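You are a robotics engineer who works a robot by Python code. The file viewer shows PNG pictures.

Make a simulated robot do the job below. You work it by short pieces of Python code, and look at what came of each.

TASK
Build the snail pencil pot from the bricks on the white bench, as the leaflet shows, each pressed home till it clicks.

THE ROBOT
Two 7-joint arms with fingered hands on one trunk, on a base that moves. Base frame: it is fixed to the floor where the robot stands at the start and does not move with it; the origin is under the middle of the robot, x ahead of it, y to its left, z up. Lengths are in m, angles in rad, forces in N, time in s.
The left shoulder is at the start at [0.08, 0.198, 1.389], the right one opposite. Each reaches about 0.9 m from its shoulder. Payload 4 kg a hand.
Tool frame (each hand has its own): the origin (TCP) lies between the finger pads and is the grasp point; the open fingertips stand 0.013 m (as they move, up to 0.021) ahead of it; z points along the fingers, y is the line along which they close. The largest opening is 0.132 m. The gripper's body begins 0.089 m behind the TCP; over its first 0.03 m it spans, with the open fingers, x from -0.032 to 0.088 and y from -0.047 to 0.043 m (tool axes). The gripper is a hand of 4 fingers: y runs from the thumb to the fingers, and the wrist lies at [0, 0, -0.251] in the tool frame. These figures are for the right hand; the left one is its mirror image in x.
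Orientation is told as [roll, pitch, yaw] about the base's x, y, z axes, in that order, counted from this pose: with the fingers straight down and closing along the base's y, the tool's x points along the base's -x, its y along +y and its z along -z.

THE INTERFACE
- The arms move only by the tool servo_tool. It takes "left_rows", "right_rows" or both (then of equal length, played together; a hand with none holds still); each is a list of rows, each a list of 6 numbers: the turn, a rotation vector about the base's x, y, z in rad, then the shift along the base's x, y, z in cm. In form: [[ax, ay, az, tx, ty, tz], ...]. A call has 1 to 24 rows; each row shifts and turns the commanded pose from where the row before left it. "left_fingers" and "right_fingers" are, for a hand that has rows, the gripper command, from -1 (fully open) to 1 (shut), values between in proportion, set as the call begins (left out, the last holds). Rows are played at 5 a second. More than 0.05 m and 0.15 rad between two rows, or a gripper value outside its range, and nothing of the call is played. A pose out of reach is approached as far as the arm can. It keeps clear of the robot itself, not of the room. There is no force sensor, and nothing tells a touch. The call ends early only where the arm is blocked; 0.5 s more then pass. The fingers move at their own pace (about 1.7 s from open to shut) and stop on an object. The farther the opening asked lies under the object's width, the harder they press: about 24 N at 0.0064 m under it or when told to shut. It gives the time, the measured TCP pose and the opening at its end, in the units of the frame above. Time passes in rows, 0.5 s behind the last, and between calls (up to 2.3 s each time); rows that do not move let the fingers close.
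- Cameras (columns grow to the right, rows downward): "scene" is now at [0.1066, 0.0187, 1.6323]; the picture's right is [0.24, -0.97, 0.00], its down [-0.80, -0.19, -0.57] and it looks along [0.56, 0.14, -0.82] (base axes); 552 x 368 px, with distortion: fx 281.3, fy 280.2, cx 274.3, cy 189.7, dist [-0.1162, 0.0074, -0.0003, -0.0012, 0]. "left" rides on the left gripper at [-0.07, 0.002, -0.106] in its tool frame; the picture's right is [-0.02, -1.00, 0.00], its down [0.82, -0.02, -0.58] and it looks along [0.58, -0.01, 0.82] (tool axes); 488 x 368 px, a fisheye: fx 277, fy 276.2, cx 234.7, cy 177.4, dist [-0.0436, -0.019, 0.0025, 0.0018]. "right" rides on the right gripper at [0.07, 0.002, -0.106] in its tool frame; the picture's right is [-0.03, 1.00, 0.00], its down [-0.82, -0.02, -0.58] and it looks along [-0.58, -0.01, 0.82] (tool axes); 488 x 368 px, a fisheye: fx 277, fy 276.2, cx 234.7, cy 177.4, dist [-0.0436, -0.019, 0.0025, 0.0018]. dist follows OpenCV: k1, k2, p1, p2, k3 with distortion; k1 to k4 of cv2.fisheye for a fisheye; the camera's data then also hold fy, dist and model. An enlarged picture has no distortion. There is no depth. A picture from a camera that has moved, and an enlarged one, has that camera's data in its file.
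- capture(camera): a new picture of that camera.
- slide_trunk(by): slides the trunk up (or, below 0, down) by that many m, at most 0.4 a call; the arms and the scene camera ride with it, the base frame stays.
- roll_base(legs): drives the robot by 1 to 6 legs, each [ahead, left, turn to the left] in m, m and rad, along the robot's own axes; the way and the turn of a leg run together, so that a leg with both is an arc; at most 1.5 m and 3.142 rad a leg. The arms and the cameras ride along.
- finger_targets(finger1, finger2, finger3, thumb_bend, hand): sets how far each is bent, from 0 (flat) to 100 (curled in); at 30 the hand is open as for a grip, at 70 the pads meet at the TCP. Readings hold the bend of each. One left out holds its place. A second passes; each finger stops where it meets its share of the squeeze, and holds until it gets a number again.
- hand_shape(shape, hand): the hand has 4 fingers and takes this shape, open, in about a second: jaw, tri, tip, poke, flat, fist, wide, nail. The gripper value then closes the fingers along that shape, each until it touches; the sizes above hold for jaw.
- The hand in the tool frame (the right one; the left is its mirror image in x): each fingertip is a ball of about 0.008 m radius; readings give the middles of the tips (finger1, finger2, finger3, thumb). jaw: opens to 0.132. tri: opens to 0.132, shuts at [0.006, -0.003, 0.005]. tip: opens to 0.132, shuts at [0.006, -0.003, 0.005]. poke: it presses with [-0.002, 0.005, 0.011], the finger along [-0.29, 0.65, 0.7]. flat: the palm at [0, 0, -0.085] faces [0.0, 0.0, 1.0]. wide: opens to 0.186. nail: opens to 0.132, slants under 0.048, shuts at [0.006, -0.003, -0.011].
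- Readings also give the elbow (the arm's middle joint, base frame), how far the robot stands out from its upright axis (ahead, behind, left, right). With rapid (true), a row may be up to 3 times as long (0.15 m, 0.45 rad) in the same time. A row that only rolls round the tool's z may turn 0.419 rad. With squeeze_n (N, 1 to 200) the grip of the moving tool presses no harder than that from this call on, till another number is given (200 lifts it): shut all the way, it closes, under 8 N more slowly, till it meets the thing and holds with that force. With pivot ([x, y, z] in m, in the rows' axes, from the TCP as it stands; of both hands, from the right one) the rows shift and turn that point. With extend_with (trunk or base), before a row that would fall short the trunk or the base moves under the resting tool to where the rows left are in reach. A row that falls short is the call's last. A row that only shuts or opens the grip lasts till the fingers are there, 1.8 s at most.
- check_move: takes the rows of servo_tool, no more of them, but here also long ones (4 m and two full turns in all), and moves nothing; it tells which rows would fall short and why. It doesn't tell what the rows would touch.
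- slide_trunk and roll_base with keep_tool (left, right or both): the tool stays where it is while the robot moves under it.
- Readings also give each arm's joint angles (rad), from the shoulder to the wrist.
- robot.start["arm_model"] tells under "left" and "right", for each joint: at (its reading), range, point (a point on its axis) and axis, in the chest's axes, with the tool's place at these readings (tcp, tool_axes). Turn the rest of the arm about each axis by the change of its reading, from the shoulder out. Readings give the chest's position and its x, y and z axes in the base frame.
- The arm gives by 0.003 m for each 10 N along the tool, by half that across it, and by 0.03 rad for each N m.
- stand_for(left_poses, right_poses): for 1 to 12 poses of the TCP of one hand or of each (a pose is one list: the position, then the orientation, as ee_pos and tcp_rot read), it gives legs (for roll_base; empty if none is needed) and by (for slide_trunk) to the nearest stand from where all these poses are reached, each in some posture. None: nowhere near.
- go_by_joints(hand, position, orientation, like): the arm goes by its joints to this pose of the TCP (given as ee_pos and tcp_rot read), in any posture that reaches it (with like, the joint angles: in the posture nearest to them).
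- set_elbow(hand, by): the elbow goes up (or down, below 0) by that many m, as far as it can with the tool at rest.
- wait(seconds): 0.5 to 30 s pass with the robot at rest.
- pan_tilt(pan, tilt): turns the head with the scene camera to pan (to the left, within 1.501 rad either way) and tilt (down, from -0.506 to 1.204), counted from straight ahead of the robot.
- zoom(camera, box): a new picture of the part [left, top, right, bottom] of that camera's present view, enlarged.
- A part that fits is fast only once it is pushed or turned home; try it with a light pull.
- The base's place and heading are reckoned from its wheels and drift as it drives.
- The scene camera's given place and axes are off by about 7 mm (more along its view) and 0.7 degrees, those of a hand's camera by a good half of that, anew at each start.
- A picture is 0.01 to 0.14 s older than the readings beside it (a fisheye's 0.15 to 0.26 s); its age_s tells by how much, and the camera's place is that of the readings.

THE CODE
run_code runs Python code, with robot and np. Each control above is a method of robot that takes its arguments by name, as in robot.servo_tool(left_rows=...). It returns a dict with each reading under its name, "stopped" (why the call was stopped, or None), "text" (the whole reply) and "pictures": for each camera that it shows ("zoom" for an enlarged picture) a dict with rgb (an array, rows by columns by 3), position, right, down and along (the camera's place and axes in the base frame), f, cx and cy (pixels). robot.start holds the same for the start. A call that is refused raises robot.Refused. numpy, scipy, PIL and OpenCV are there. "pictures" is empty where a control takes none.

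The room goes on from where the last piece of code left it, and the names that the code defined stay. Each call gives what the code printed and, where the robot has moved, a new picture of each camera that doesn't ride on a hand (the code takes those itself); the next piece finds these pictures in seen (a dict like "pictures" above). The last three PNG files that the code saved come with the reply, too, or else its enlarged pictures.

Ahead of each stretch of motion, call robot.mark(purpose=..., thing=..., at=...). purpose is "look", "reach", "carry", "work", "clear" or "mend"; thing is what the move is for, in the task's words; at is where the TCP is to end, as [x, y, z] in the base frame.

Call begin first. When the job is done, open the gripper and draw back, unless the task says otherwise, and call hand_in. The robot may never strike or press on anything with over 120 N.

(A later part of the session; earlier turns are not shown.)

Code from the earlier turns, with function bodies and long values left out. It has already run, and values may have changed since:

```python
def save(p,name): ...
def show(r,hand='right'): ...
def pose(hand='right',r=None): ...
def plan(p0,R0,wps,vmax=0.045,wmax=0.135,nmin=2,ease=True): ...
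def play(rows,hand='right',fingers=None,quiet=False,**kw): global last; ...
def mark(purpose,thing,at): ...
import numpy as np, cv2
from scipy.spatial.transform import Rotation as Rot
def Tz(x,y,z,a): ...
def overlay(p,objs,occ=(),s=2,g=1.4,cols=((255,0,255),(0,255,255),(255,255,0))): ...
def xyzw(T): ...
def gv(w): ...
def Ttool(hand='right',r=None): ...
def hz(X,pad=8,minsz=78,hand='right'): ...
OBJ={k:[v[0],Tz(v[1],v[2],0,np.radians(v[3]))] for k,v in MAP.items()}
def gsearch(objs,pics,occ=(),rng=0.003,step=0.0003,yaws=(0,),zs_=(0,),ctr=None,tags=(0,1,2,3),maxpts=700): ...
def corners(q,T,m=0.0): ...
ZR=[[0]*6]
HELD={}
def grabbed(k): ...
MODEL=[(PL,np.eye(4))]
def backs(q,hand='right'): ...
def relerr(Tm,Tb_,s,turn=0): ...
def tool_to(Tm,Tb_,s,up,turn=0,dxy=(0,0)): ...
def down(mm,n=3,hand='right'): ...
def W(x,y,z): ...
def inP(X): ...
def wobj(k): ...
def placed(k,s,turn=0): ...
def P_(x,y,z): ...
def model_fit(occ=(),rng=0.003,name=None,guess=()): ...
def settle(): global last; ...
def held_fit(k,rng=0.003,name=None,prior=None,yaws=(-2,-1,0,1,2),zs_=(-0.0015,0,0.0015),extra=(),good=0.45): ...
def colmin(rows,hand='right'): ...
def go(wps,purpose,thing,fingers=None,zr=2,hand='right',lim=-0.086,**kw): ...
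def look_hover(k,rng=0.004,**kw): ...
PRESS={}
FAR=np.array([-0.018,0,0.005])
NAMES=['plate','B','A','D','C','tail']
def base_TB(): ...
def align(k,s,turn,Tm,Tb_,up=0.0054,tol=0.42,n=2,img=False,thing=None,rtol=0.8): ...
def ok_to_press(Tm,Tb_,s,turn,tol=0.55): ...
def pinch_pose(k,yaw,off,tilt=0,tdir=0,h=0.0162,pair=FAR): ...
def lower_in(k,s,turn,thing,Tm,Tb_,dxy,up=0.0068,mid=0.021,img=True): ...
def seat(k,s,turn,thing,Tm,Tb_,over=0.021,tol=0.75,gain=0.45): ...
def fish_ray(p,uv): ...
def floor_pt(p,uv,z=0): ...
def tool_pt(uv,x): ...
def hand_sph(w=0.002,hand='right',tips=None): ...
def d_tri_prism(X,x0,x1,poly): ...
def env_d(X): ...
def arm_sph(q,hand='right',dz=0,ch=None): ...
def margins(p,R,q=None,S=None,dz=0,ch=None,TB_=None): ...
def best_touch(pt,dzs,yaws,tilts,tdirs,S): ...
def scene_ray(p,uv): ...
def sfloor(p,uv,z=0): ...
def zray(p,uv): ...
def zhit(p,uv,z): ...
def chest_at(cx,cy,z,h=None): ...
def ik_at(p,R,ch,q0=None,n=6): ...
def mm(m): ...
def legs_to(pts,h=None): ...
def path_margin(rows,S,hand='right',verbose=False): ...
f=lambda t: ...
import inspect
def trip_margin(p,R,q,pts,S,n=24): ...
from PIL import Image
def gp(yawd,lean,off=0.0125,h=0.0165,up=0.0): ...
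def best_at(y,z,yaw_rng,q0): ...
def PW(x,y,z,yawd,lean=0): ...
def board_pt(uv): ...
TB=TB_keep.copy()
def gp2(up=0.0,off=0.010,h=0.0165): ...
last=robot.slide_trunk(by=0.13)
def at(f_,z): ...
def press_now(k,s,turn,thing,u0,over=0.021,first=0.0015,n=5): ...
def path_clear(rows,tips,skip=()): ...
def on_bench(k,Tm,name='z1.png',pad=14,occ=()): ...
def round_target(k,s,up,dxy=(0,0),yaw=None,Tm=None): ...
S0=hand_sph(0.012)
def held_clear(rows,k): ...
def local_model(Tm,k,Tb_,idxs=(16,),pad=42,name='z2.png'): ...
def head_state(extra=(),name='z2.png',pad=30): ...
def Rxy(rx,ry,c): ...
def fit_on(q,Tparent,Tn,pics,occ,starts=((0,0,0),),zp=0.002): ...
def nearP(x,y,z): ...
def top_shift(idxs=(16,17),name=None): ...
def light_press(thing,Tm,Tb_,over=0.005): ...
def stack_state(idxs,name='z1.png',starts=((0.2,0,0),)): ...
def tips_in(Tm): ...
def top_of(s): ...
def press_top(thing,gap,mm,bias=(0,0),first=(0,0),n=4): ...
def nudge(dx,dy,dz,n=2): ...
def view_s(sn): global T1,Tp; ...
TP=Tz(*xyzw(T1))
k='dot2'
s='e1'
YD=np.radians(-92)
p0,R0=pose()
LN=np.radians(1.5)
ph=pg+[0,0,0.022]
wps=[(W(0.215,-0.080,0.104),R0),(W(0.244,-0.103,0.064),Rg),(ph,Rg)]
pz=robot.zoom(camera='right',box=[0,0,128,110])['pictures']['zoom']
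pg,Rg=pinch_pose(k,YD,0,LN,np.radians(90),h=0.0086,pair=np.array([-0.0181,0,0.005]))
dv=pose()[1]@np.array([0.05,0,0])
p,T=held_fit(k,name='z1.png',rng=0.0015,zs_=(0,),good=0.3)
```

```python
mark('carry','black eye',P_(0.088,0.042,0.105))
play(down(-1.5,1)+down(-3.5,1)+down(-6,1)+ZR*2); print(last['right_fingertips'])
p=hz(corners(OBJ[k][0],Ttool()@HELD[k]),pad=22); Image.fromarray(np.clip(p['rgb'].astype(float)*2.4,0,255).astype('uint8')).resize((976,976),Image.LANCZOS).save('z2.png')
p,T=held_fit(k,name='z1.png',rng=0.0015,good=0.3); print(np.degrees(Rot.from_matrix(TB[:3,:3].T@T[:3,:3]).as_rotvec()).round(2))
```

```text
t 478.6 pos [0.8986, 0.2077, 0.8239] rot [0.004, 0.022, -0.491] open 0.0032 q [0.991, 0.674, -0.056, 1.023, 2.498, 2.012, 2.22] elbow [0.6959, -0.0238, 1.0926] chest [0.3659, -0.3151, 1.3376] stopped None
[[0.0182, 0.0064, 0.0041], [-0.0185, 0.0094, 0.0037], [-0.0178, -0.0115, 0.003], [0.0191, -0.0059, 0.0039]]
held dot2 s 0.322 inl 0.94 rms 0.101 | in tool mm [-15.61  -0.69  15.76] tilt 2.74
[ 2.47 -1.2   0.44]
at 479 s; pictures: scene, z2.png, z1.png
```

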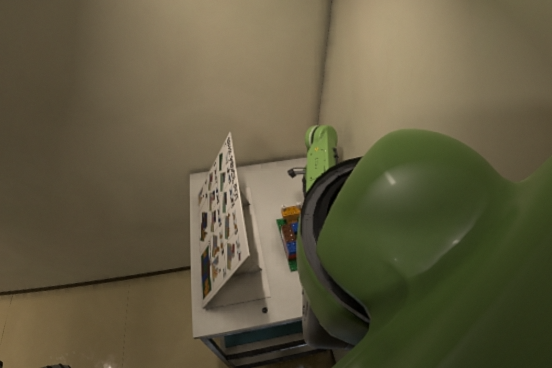

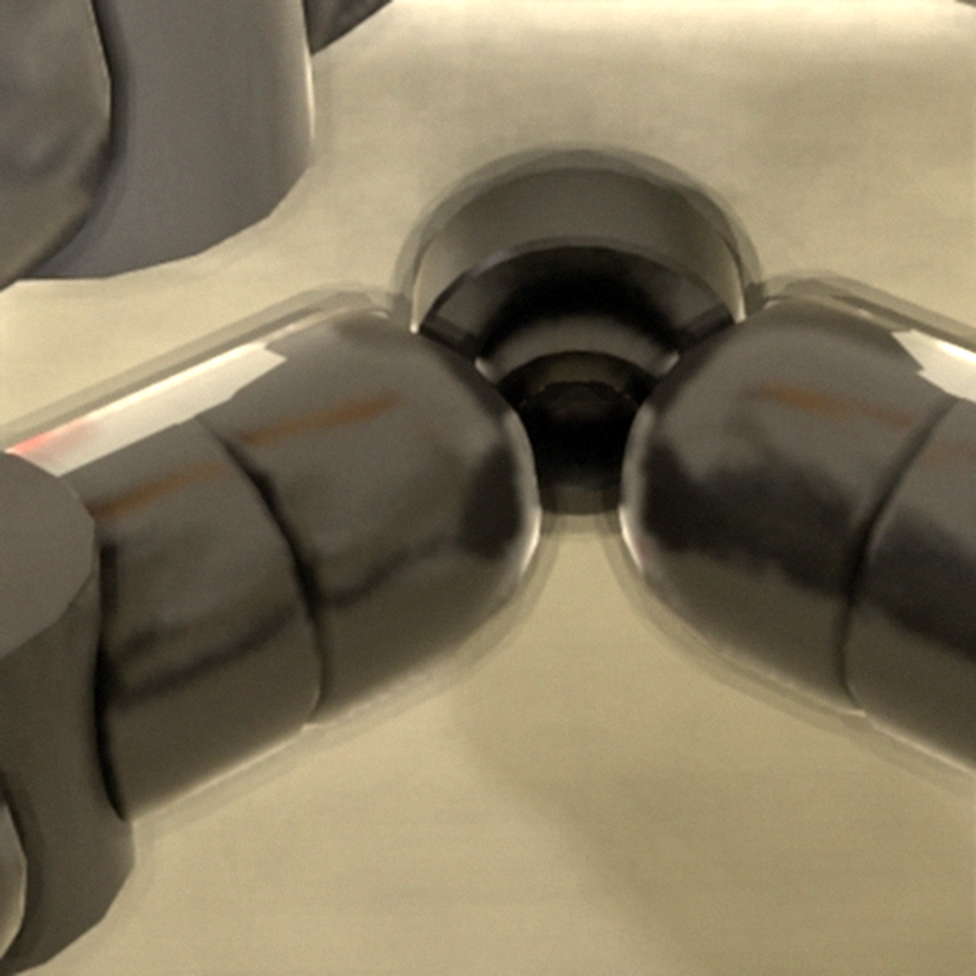

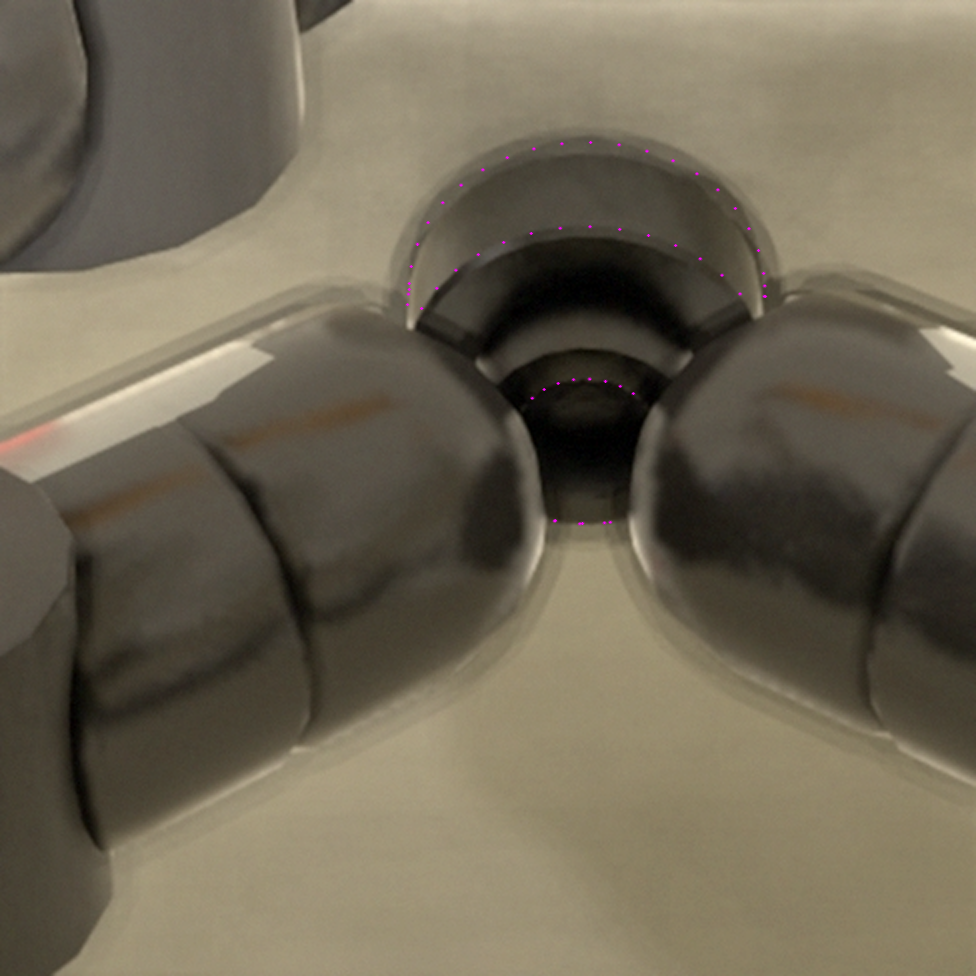

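```python
settle(); print(last['right_fingertips'],last['right_bend'])
Tt=Ttool(); T0=Tt@HELD[k]; p=hz(corners(OBJ[k][0],T0),pad=16); Image.fromarray(np.clip(p['rgb'].astype(float)*2.4,0,255).astype('uint8')).resize((976,976),Image.LANCZOS).save('z2.png')
cam=np.array(p['position']); d=T0[:3,3]-cam; d/=np.linalg.norm(d); res=[]
for t_ in np.arange(-2,12,1.5):
    T=T0.copy(); T[:3,:3]=TB[:3,:3]; T[:3,3]+=d*t_/1000
    d0,s_=gsearch([(OBJ[k][0],T)],[p],[],0.0025,0.0001,(0,),(0,)); T=d0@T; res.append((s_,T)); print(t_,round(float(s_),3),((np.linalg.inv(Tt)@T)[:3,3]*1000).round(2),inP(T[:3,3]).round(4))
s_,T=max(res,key=lambda r:r[0]); save(overlay(p,[(OBJ[k][0],T)],g=2.2),'z1.png')
```

```text
[[0.0182, 0.0064, 0.0041], [-0.0185, 0.0094, 0.0037], [-0.0178, -0.0115, 0.003], [0.0191, -0.0059, 0.0039]] [71.0, 70.0, 69.0, 71.0]
-2.0 0.298 [-15.39  -0.66  14.07] [ 0.2508 -0.1241  0.0105]
-0.5 0.302 [-16.14  -0.71  15.33] [ 0.2507 -0.1248  0.0093]
1.0 0.305 [-16.65  -0.76  16.58] [ 0.2507 -0.1253  0.008 ]
2.5 0.315 [-17.48  -0.76  17.83] [ 0.2506 -0.1261  0.0067]
4.0 0.293 [-18.23  -0.81  19.08] [ 0.2506 -0.1268  0.0055]
5.5 0.293 [-19.29  -1.03  20.33] [ 0.2503 -0.1278  0.0042]
7.0 0.288 [-20.2   -0.75  21.57] [ 0.2506 -0.1287  0.0029]
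8.5 0.291 [-21.08  -0.84  22.82] [ 0.2505 -0.1296  0.0016]
10.0 0.278 [-21.91  -0.84  24.07] [ 0.2504 -0.1304  0.0004]
11.5 0.251 [-22.74  -0.84  25.32] [ 0.2504 -0.1312 -0.0009]
at 479 s; pictures: scene, z2.png, z1.png
```

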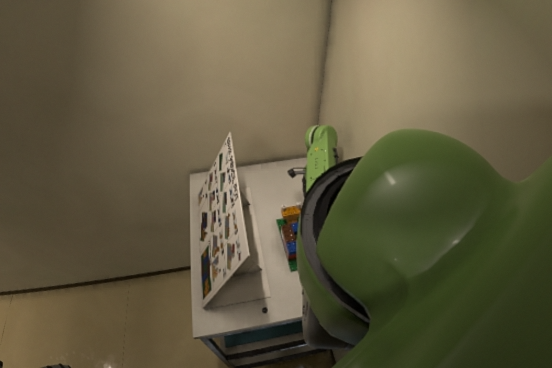

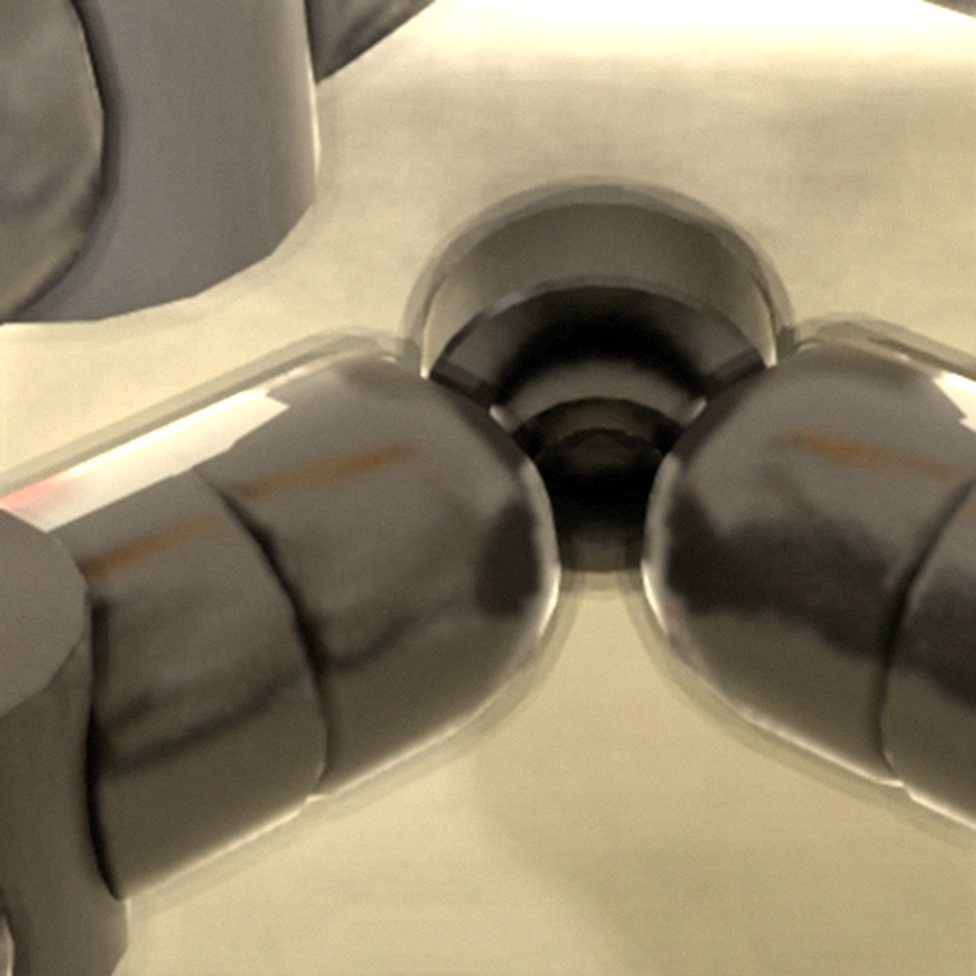

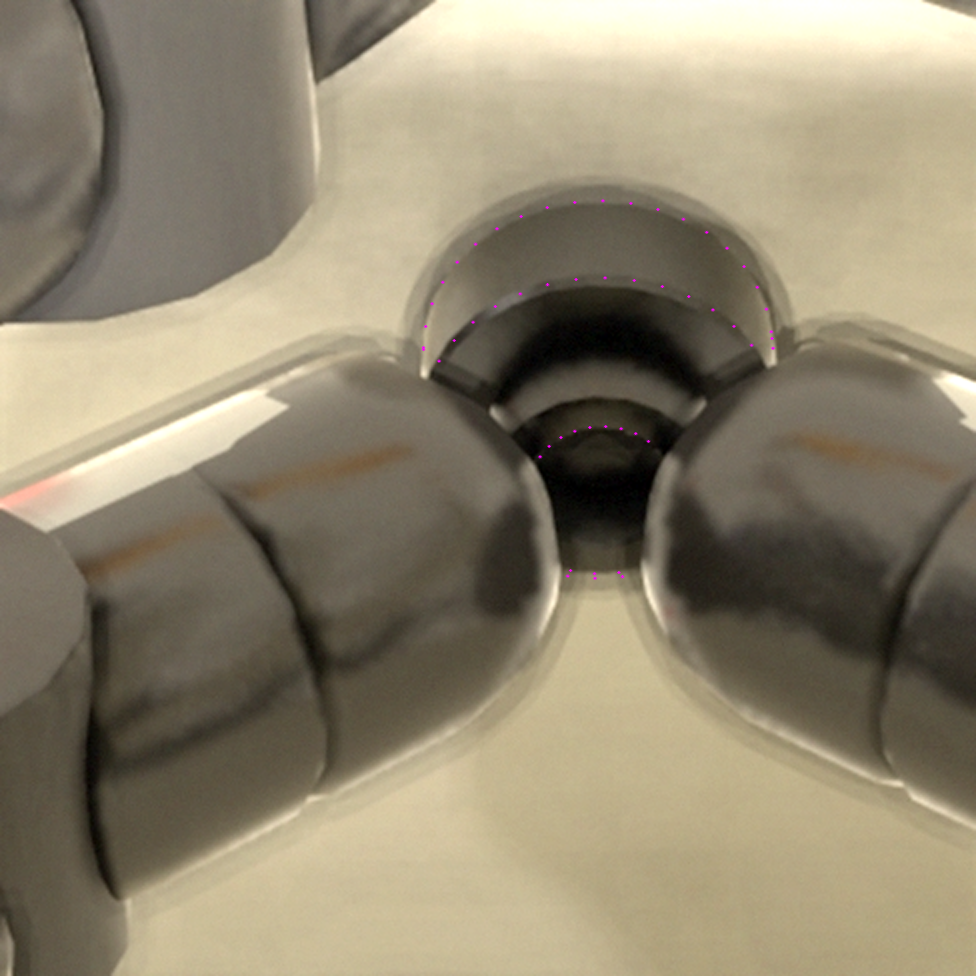

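```python
HELD[k]=np.linalg.inv(Tt)@T; HELD[k][:3,3]=[-0.01735,-0.00076,0.01762]; H0=HELD[k].copy()
mark('carry','black eye',P_(0.088,0.042,0.111))
last=robot.slide_trunk(by=0.055); show(last); print(last['right_fingertips'])
turn,ph,Rh=round_target(k,s,0.0100,yaw=YD); print(turn,inP(ph),inP(ph-Rh[:,2]*0.251))
p0,R0=pose()
wps=[(W(0.246,-0.075,0.106),R0),(W(0.212,0.000,0.120),Rh),(ph+[0,0,0.005]+TP[:3,0]*0.004,Rh),(ph,Rh)]
rows=plan(p0,R0,wps,vmax=0.028); print(len(rows),path_margin(rows,S0),path_clear(rows,last['right_fingertips'],skip=(k,)),held_clear(rows,k))
t=np.array(last['right_fingertips'])
if t[1,1]-t[2,1]>0.018 and held_clear(rows,k)[0]>4:
    if go(wps,'carry','black eye',vmax=0.028):
        print(last['right_fingertips'])
        Tb_=Ttool()@HELD[k]; Tm,pics=model_fit([(OBJ[k][0],Tb_)],name='z2.png'); print('off slot',relerr(Tm,Tb_,s,turn))
        p=hz(corners(OBJ[k][0],Tb_),pad=26); save(overlay(p,[(OBJ[k][0],Tb_)]+[(a_,Tm@b_) for a_,b_ in MODEL[16:]],g=2.0,cols=[(255,0,255)]+[(0,255,255)]*9),'z1.png')
```

```text
t 480.4 pos [0.8997, 0.2083, 0.8789] rot [0.004, 0.022, -0.491] open 0.0032 q [0.991, 0.672, -0.052, 1.016, 2.503, 2.004, 2.225] elbow [0.6941, -0.0209, 1.1484] chest [0.3669, -0.3139, 1.3941] stopped None
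[[0.0182, 0.0064, 0.0041], [-0.0185, 0.0094, 0.0037], [-0.0178, -0.0115, 0.003], [0.0191, -0.0059, 0.0039]]
359.0 [0.1824 0.0242 0.111 ] [0.1812 0.0187 0.3619]
8 (15.7, 0, {'board': (114.7, 81), 'gusset': (135.5, 81), 'wall': (15.7, 67), 'bench': (71.2, 24)}) (np.float64(12.7), 7, ('f2', 'M17', np.float64(12.7))) (np.float64(6.8), 7, 17)
rows 8 col 0.023 ikerr 0.0000 every row is in reach
t 482.5 pos [0.7485, 0.2046, 0.91] rot [-0.002, 0.024, -0.484] open 0.0032 q [0.745, 0.269, 0.157, 1.482, 2.213, 2.457, 2.18] elbow [0.6058, -0.0635, 1.0948] chest [0.3665, -0.3143, 1.3941] stopped None
[[0.0182, 0.0064, 0.0041], [-0.0185, 0.0094, 0.0037], [-0.0178, -0.0115, 0.003], [0.0191, -0.0059, 0.0039]]
model s 0.483 n 1479 inl 0.88 rms 0.113 moved [ 1.94 -1.67  0.27] [0.14 0.04 0.02]
off slot [-1.6   2.    9.62 -0.    0.3  -0.1 ]
at 483 s; pictures: scene, z2.png, z1.png
```

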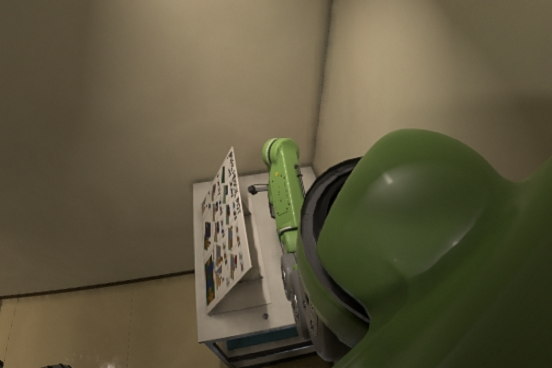

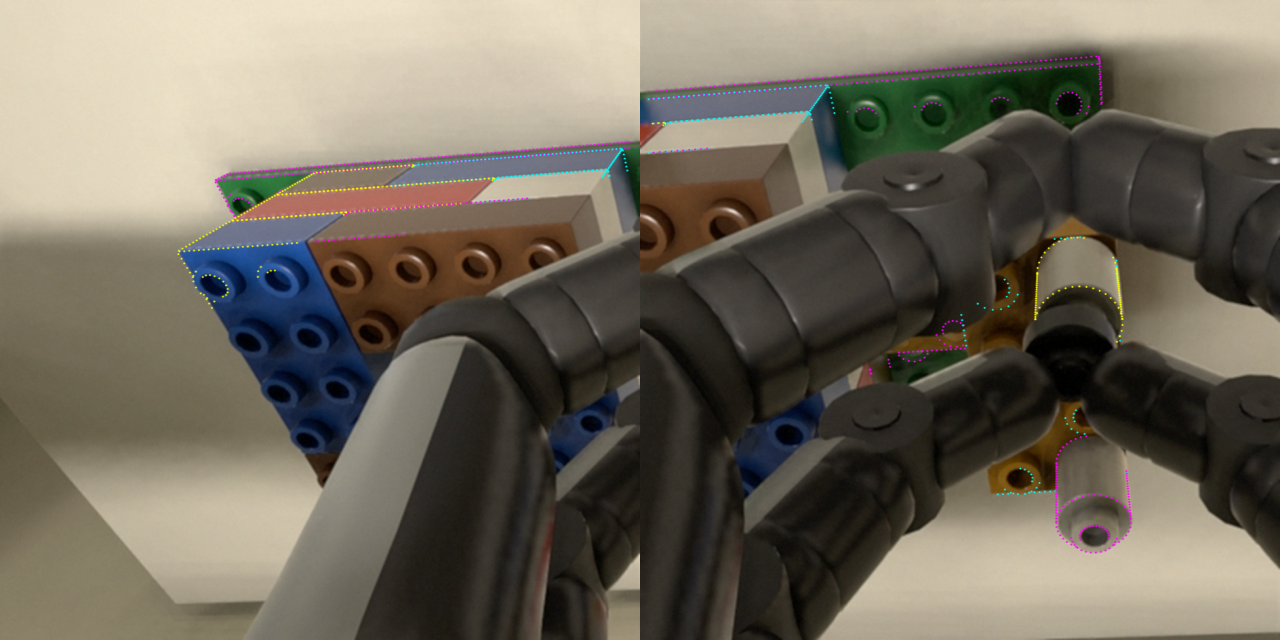

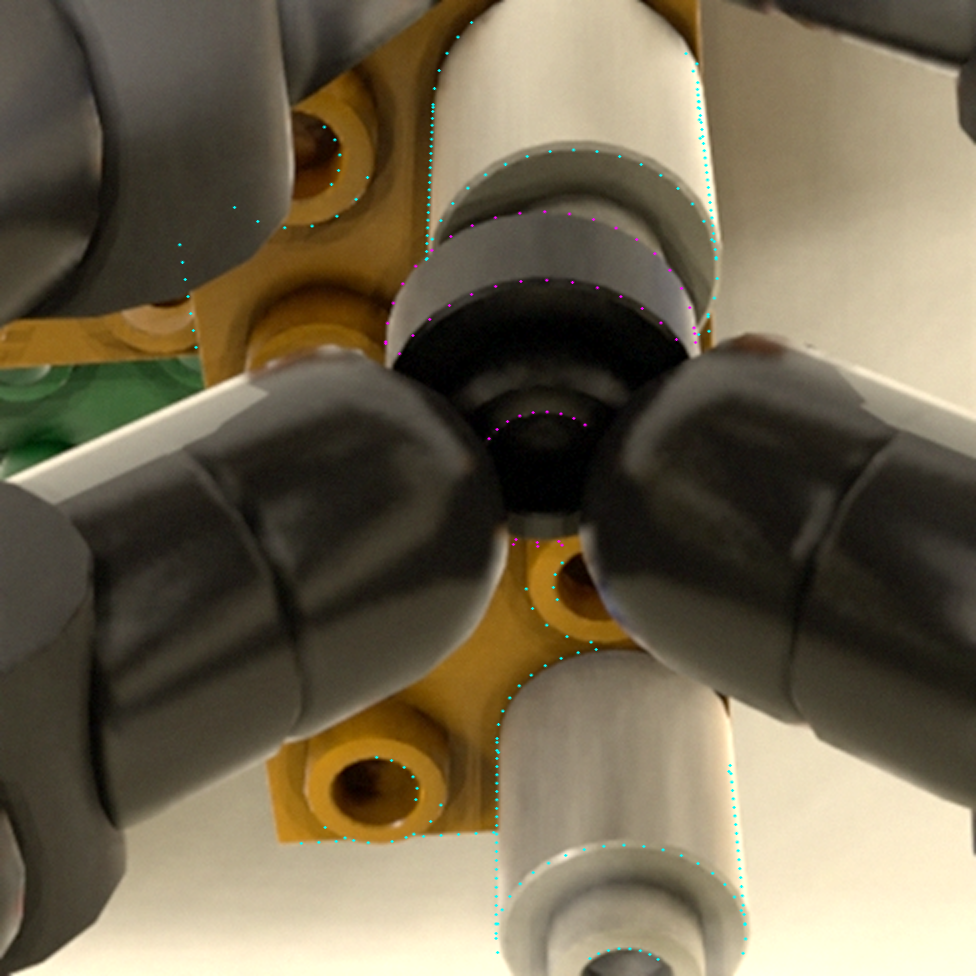

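```python
def dot_view(name='z1.png',pad=26):
    global TP
    Tb_=Ttool()@HELD[k]; Tm,pics=model_fit([(OBJ[k][0],Tb_)],name=None); z=TP[2,3]; TP=Tz(*xyzw(Tm)); TP[2,3]=z
    p=hz(corners(OBJ[k][0],Tb_),pad=pad); i=17 if s=='e1' else 18; q,Tn=MODEL[i]
    occ=[(OBJ[k][0],Tb_)]+[(a_,Tm@b_) for j,(a_,b_) in enumerate(MODEL) if j!=i]
    print('off slot',relerr(Tm,Tb_,s,turn),last['right_fingertips'])
    save(overlay(p,[(OBJ[k][0],Tb_)]+[(a_,Tm@b_) for a_,b_ in MODEL[16:]],g=2.0,cols=[(255,0,255)]+[(0,255,255)]*9),name)
    return Tm,Tb_,p
e=relerr(Tm,Tb_,s,turn); d=Tm[:3,:3]@np.array([0.05-e[0],0.3-e[1],0])/10
mark('carry','black eye',tool_to(Tm,Tb_,s,0.0053,turn,(0,0))[0])
play([[0,0,0,float(d[0]),float(d[1]),-(e[2]-5.5)/20],[0,0,0,0,0,-(e[2]-5.5)/20]]+ZR*2)
Tm,Tb_,p=dot_view()
```

```text
t 483.4 pos [0.7505, 0.2042, 0.9061] rot [-0.002, 0.024, -0.484] open 0.0032 q [0.749, 0.278, 0.147, 1.473, 2.231, 2.435, 2.194] elbow [0.6099, -0.0615, 1.0915] chest [0.3663, -0.3148, 1.3955] stopped None
model s 0.491 n 1559 inl 0.85 rms 0.113 moved [ 0.43 -1.28  0.06] [ 0.15 -0.14  0.06]
off slot [ 0.68 -0.42  5.66 -0.02  0.48 -0.14] [[0.0182, 0.0064, 0.0041], [-0.0185, 0.0094, 0.0037], [-0.0178, -0.0115, 0.003], [0.0191, -0.0059, 0.0039]]
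at 483 s; pictures: scene, z1.png
```

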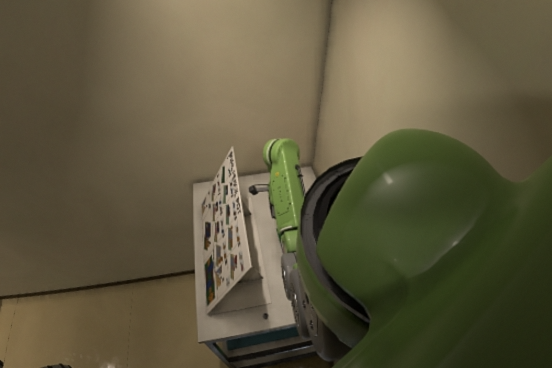

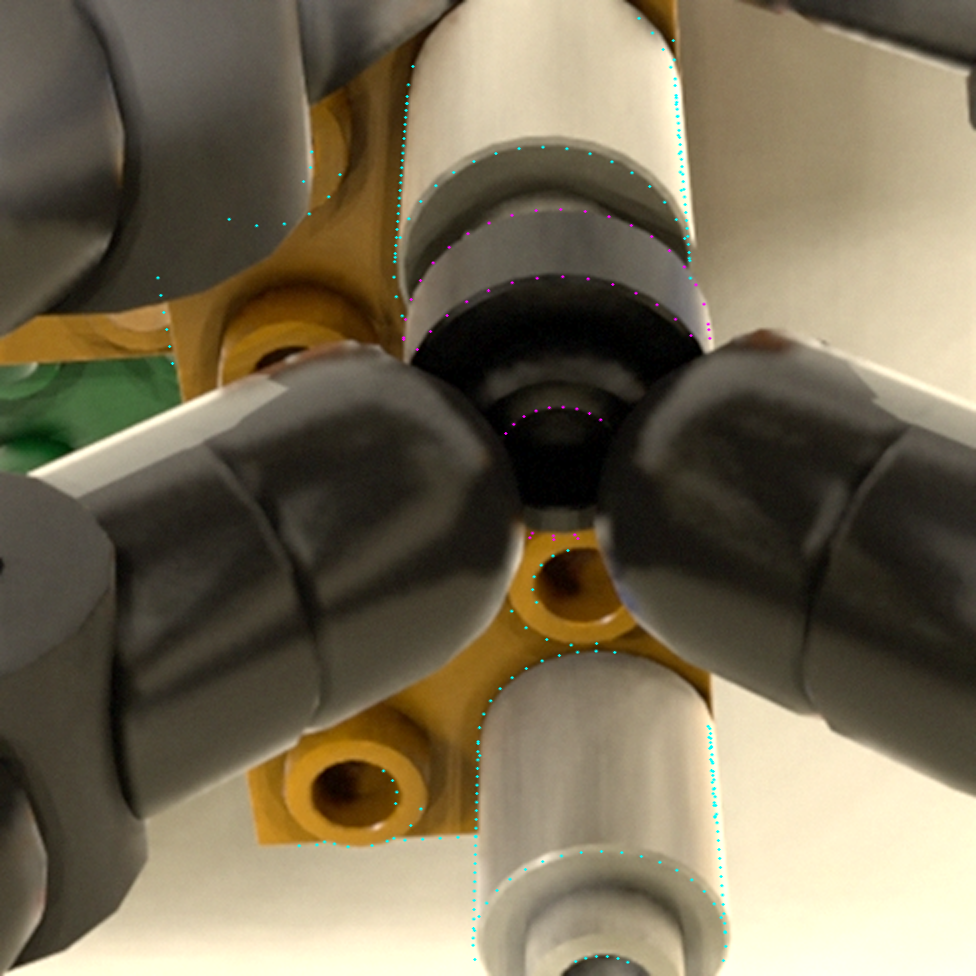

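```python
d=Tm[:3,:3]@np.array([-0.5,0.8,0])/10
play([[0,0,0,float(d[0]),float(d[1]),-0.06]]+ZR*2)
Tm,Tb_,p=dot_view()
```

```text
t 484.1 pos [0.7497, 0.2052, 0.9046] rot [-0.002, 0.024, -0.484] open 0.0032 q [0.747, 0.276, 0.145, 1.475, 2.234, 2.431, 2.199] elbow [0.6083, -0.0613, 1.0958] chest [0.3663, -0.3149, 1.3955] stopped None
model s 0.486 n 1507 inl 0.87 rms 0.119 moved [ 1.54  0.16 -0.32] [ 0.11 -0.1  -0.01]
off slot [-0.36  0.51  4.62  0.02  0.43 -0.13] [[0.0182, 0.0064, 0.0041], [-0.0185, 0.0094, 0.0037], [-0.0178, -0.0115, 0.003], [0.0191, -0.0059, 0.0039]]
at 484 s; pictures: scene, z1.png
```

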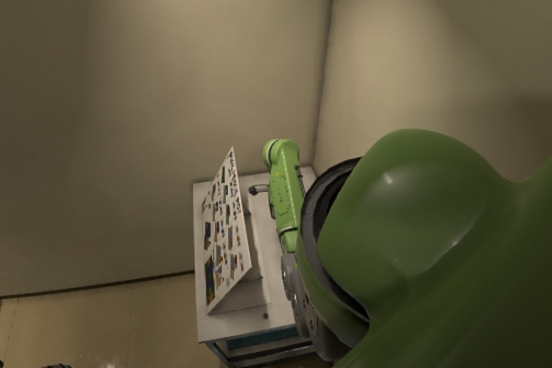

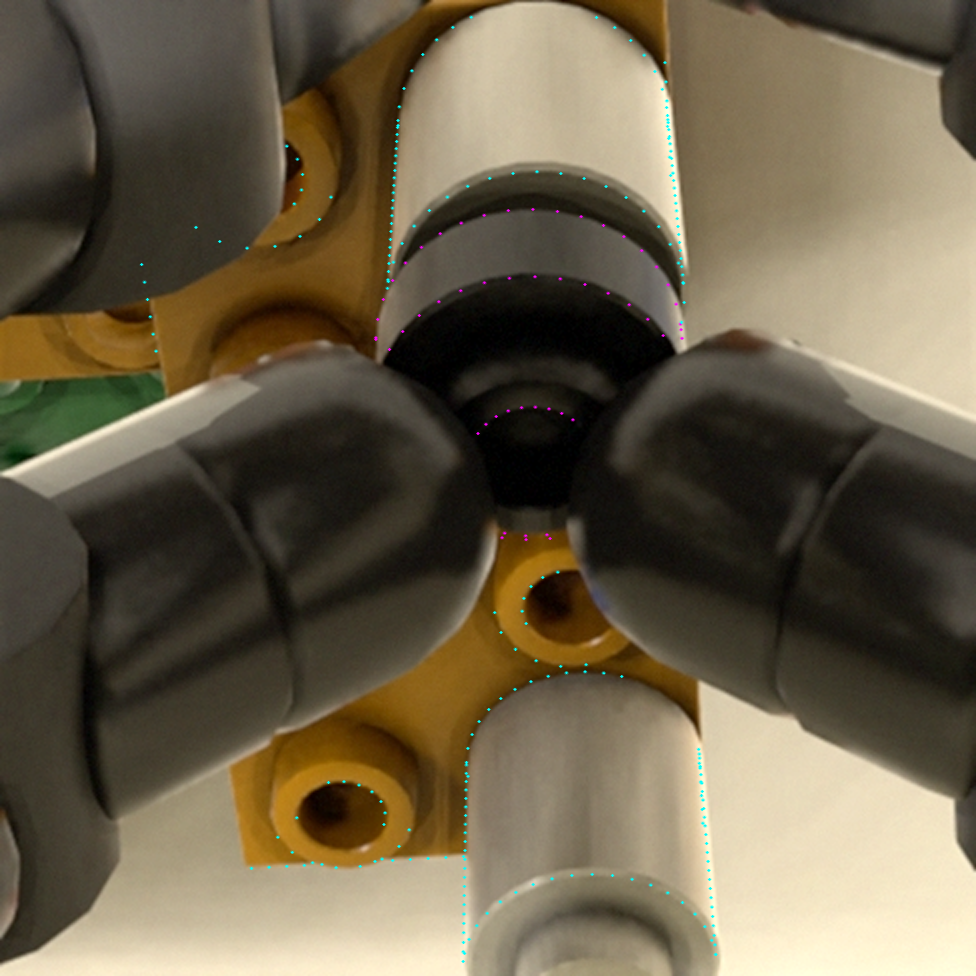

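```python
d=Tm[:3,:3]@np.array([0.2,0,0])/10; mark('work','black eye',pose()[0]-[0,0,0.005]); z0=pose()[0][2]
play([[0,0,0,float(d[0]),float(d[1]),-0.06]]+down(1.2,1)+down(2.4,2)+ZR*2); print('short by',(pose()[0][2]-(z0-0.0042))*1000)
Tm,Tb_,p=dot_view()
```

```text
t 485.4 pos [0.7479, 0.204, 0.9029] rot [0.0, 0.021, -0.483] open 0.0032 q [0.747, 0.279, 0.136, 1.47, 2.244, 2.412, 2.211] elbow [0.6083, -0.0613, 1.0958] chest [0.3651, -0.316, 1.396] stopped None
short by 2.5000000000000577
model s 0.490 n 1500 inl 0.87 rms 0.117 moved [-2.4   0.96  0.35] [ 0.01 -0.05  0.03]
off slot [ 0.19  0.43  2.41 -0.06  0.28 -0.11] [[0.0182, 0.0064, 0.0041], [-0.0185, 0.0094, 0.0037], [-0.0178, -0.0115, 0.003], [0.0191, -0.0059, 0.0039]]
at 485 s; pictures: scene, z1.png
```

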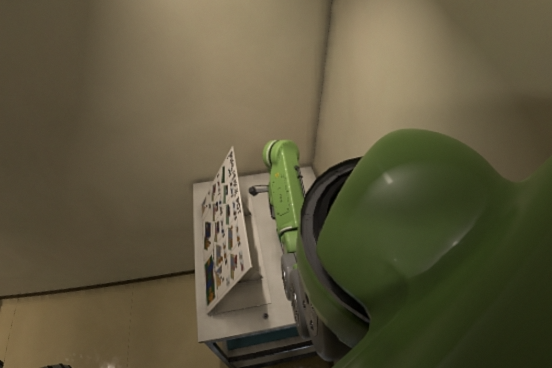

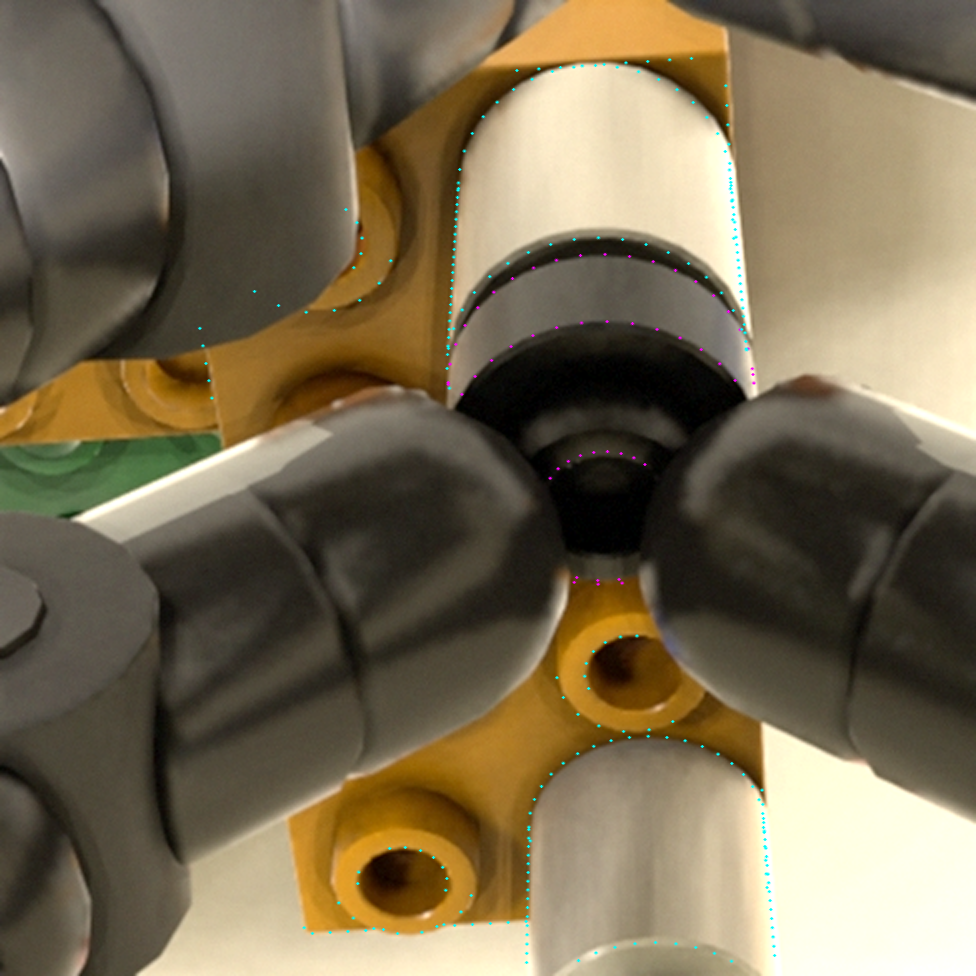

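```python
PRESS['defl']=0.0022; z0=pose()[0][2]; b=TP[:3,:3]@np.array([-0.3,-2.2,0])/10
rows=[[0,0,0,float(b[0]*w_),float(b[1]*w_),-dz_/10] for w_,dz_ in ((0.1,2.0),(0.2,2.0),(0.35,2.2),(0.35,2.2))]
play(rows+ZR*2); PRESS['defl']+=0.0084-(z0-pose()[0][2]); print('load %.0f'%(PRESS['defl']*1000/0.3))
Tm,Tb_,p=dot_view()
Image.fromarray(np.clip(p['rgb'].astype(float)*2.0,0,255).astype('uint8')).resize((976,976),Image.LANCZOS).save('z2.png')
```

```text
t 486.7 pos [0.7492, 0.2048, 0.8999] rot [0.006, 0.016, -0.485] open 0.0037 q [0.745, 0.286, 0.126, 1.463, 2.26, 2.384, 2.232] elbow [0.6083, -0.0613, 1.0958] chest [0.3624, -0.3179, 1.3944] stopped None
load 25
model s 0.487 n 1448 inl 0.88 rms 0.114 moved [ 0.77 -0.94 -0.02] [-0.   -0.02 -0.1 ]
off slot [ 0.67  0.56 -0.09 -0.34 -0.07 -0.12] [[0.0182, 0.0064, 0.0041], [-0.0187, 0.0084, 0.0047], [-0.0172, -0.0106, 0.0036], [0.0191, -0.0059, 0.0039]]
at 487 s; pictures: scene, z1.png, z2.png
```

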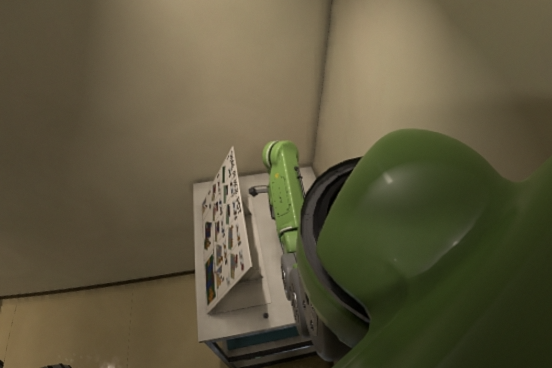

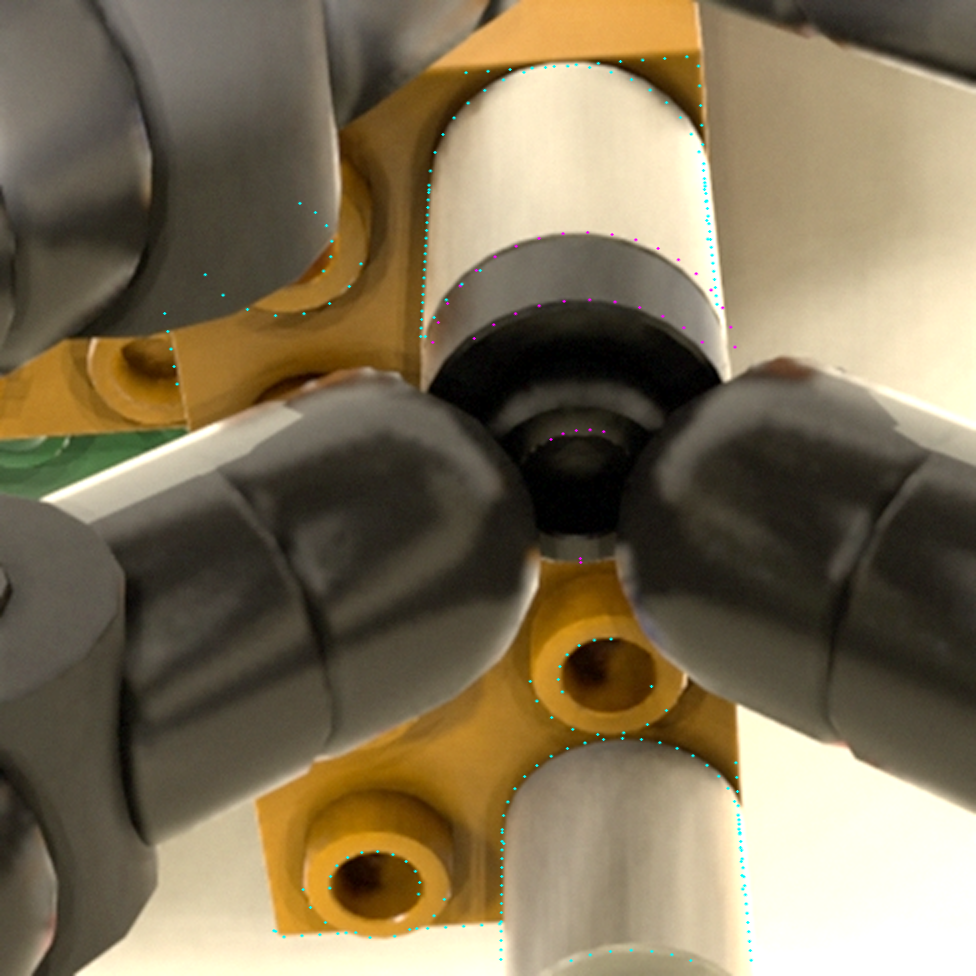

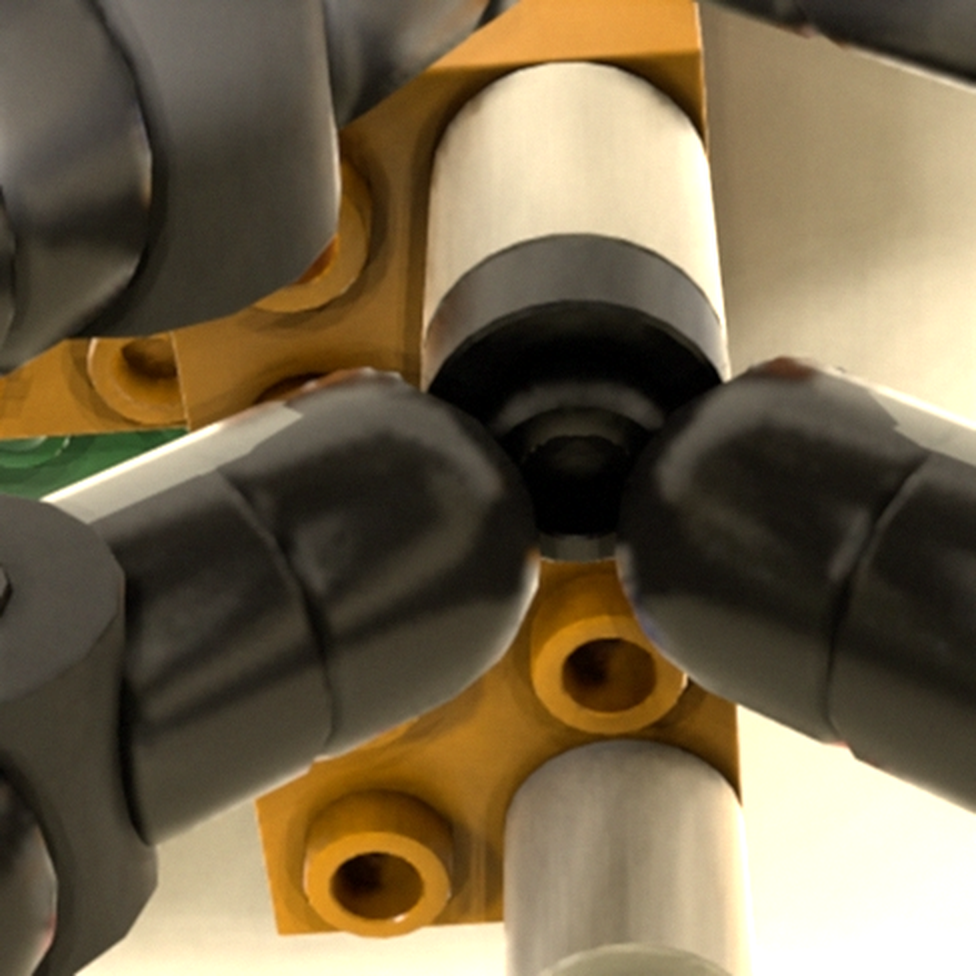

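```python
mark('clear','black eye',pose()[0]+[0,0,0.02]); d=TP[:3,:3]@np.array([0.2,1.8,0])/10/2; up=(PRESS['defl']*1000+0.3)/10/2
play([[0,0,0,float(d[0]),float(d[1]),float(up)]]*2,quiet=True); play(ZR,fingers=gv(0.028),quiet=True); print(np.array(last['right_fingertips'])[:,1])
placed(k,s,turn); NAMES.append(s)
play(down(-6,1)+down(-10,1)+ZR*2); print(inP(pose()[0]),last['right_fingertips'])
T1,Tp=stack_state([19,18],starts=((0.1,0,0),))
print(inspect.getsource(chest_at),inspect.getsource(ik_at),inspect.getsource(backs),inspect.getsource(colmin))
```

```text
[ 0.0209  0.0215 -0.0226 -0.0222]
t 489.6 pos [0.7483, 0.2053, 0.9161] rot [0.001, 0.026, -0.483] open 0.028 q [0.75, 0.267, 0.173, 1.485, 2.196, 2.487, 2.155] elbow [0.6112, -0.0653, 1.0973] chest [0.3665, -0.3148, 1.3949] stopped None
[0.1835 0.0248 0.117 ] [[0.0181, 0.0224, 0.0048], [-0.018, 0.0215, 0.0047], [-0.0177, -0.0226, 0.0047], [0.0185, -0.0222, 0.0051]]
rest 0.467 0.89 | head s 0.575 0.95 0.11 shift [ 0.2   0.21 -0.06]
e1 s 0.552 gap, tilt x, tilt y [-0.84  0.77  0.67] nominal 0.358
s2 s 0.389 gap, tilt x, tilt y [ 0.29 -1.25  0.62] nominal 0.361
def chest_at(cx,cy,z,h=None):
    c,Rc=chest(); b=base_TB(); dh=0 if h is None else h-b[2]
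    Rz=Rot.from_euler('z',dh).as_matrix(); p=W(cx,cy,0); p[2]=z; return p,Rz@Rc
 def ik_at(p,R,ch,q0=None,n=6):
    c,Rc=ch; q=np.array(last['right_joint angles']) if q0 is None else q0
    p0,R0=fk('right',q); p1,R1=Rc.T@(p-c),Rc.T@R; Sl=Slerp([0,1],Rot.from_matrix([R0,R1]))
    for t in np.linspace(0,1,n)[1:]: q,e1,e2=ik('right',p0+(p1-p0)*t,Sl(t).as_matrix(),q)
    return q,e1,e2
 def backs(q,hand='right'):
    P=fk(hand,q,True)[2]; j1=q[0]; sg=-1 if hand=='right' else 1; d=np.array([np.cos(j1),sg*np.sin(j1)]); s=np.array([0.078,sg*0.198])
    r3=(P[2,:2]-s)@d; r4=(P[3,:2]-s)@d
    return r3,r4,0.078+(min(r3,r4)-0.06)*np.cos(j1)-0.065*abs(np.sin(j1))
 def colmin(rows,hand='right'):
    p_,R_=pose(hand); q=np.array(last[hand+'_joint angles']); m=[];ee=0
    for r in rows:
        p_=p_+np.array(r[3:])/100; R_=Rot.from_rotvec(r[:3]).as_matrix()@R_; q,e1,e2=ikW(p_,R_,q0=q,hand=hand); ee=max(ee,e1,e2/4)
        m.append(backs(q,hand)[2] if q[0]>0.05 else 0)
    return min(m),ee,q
at 490 s; pictures: scene, z1.png
```

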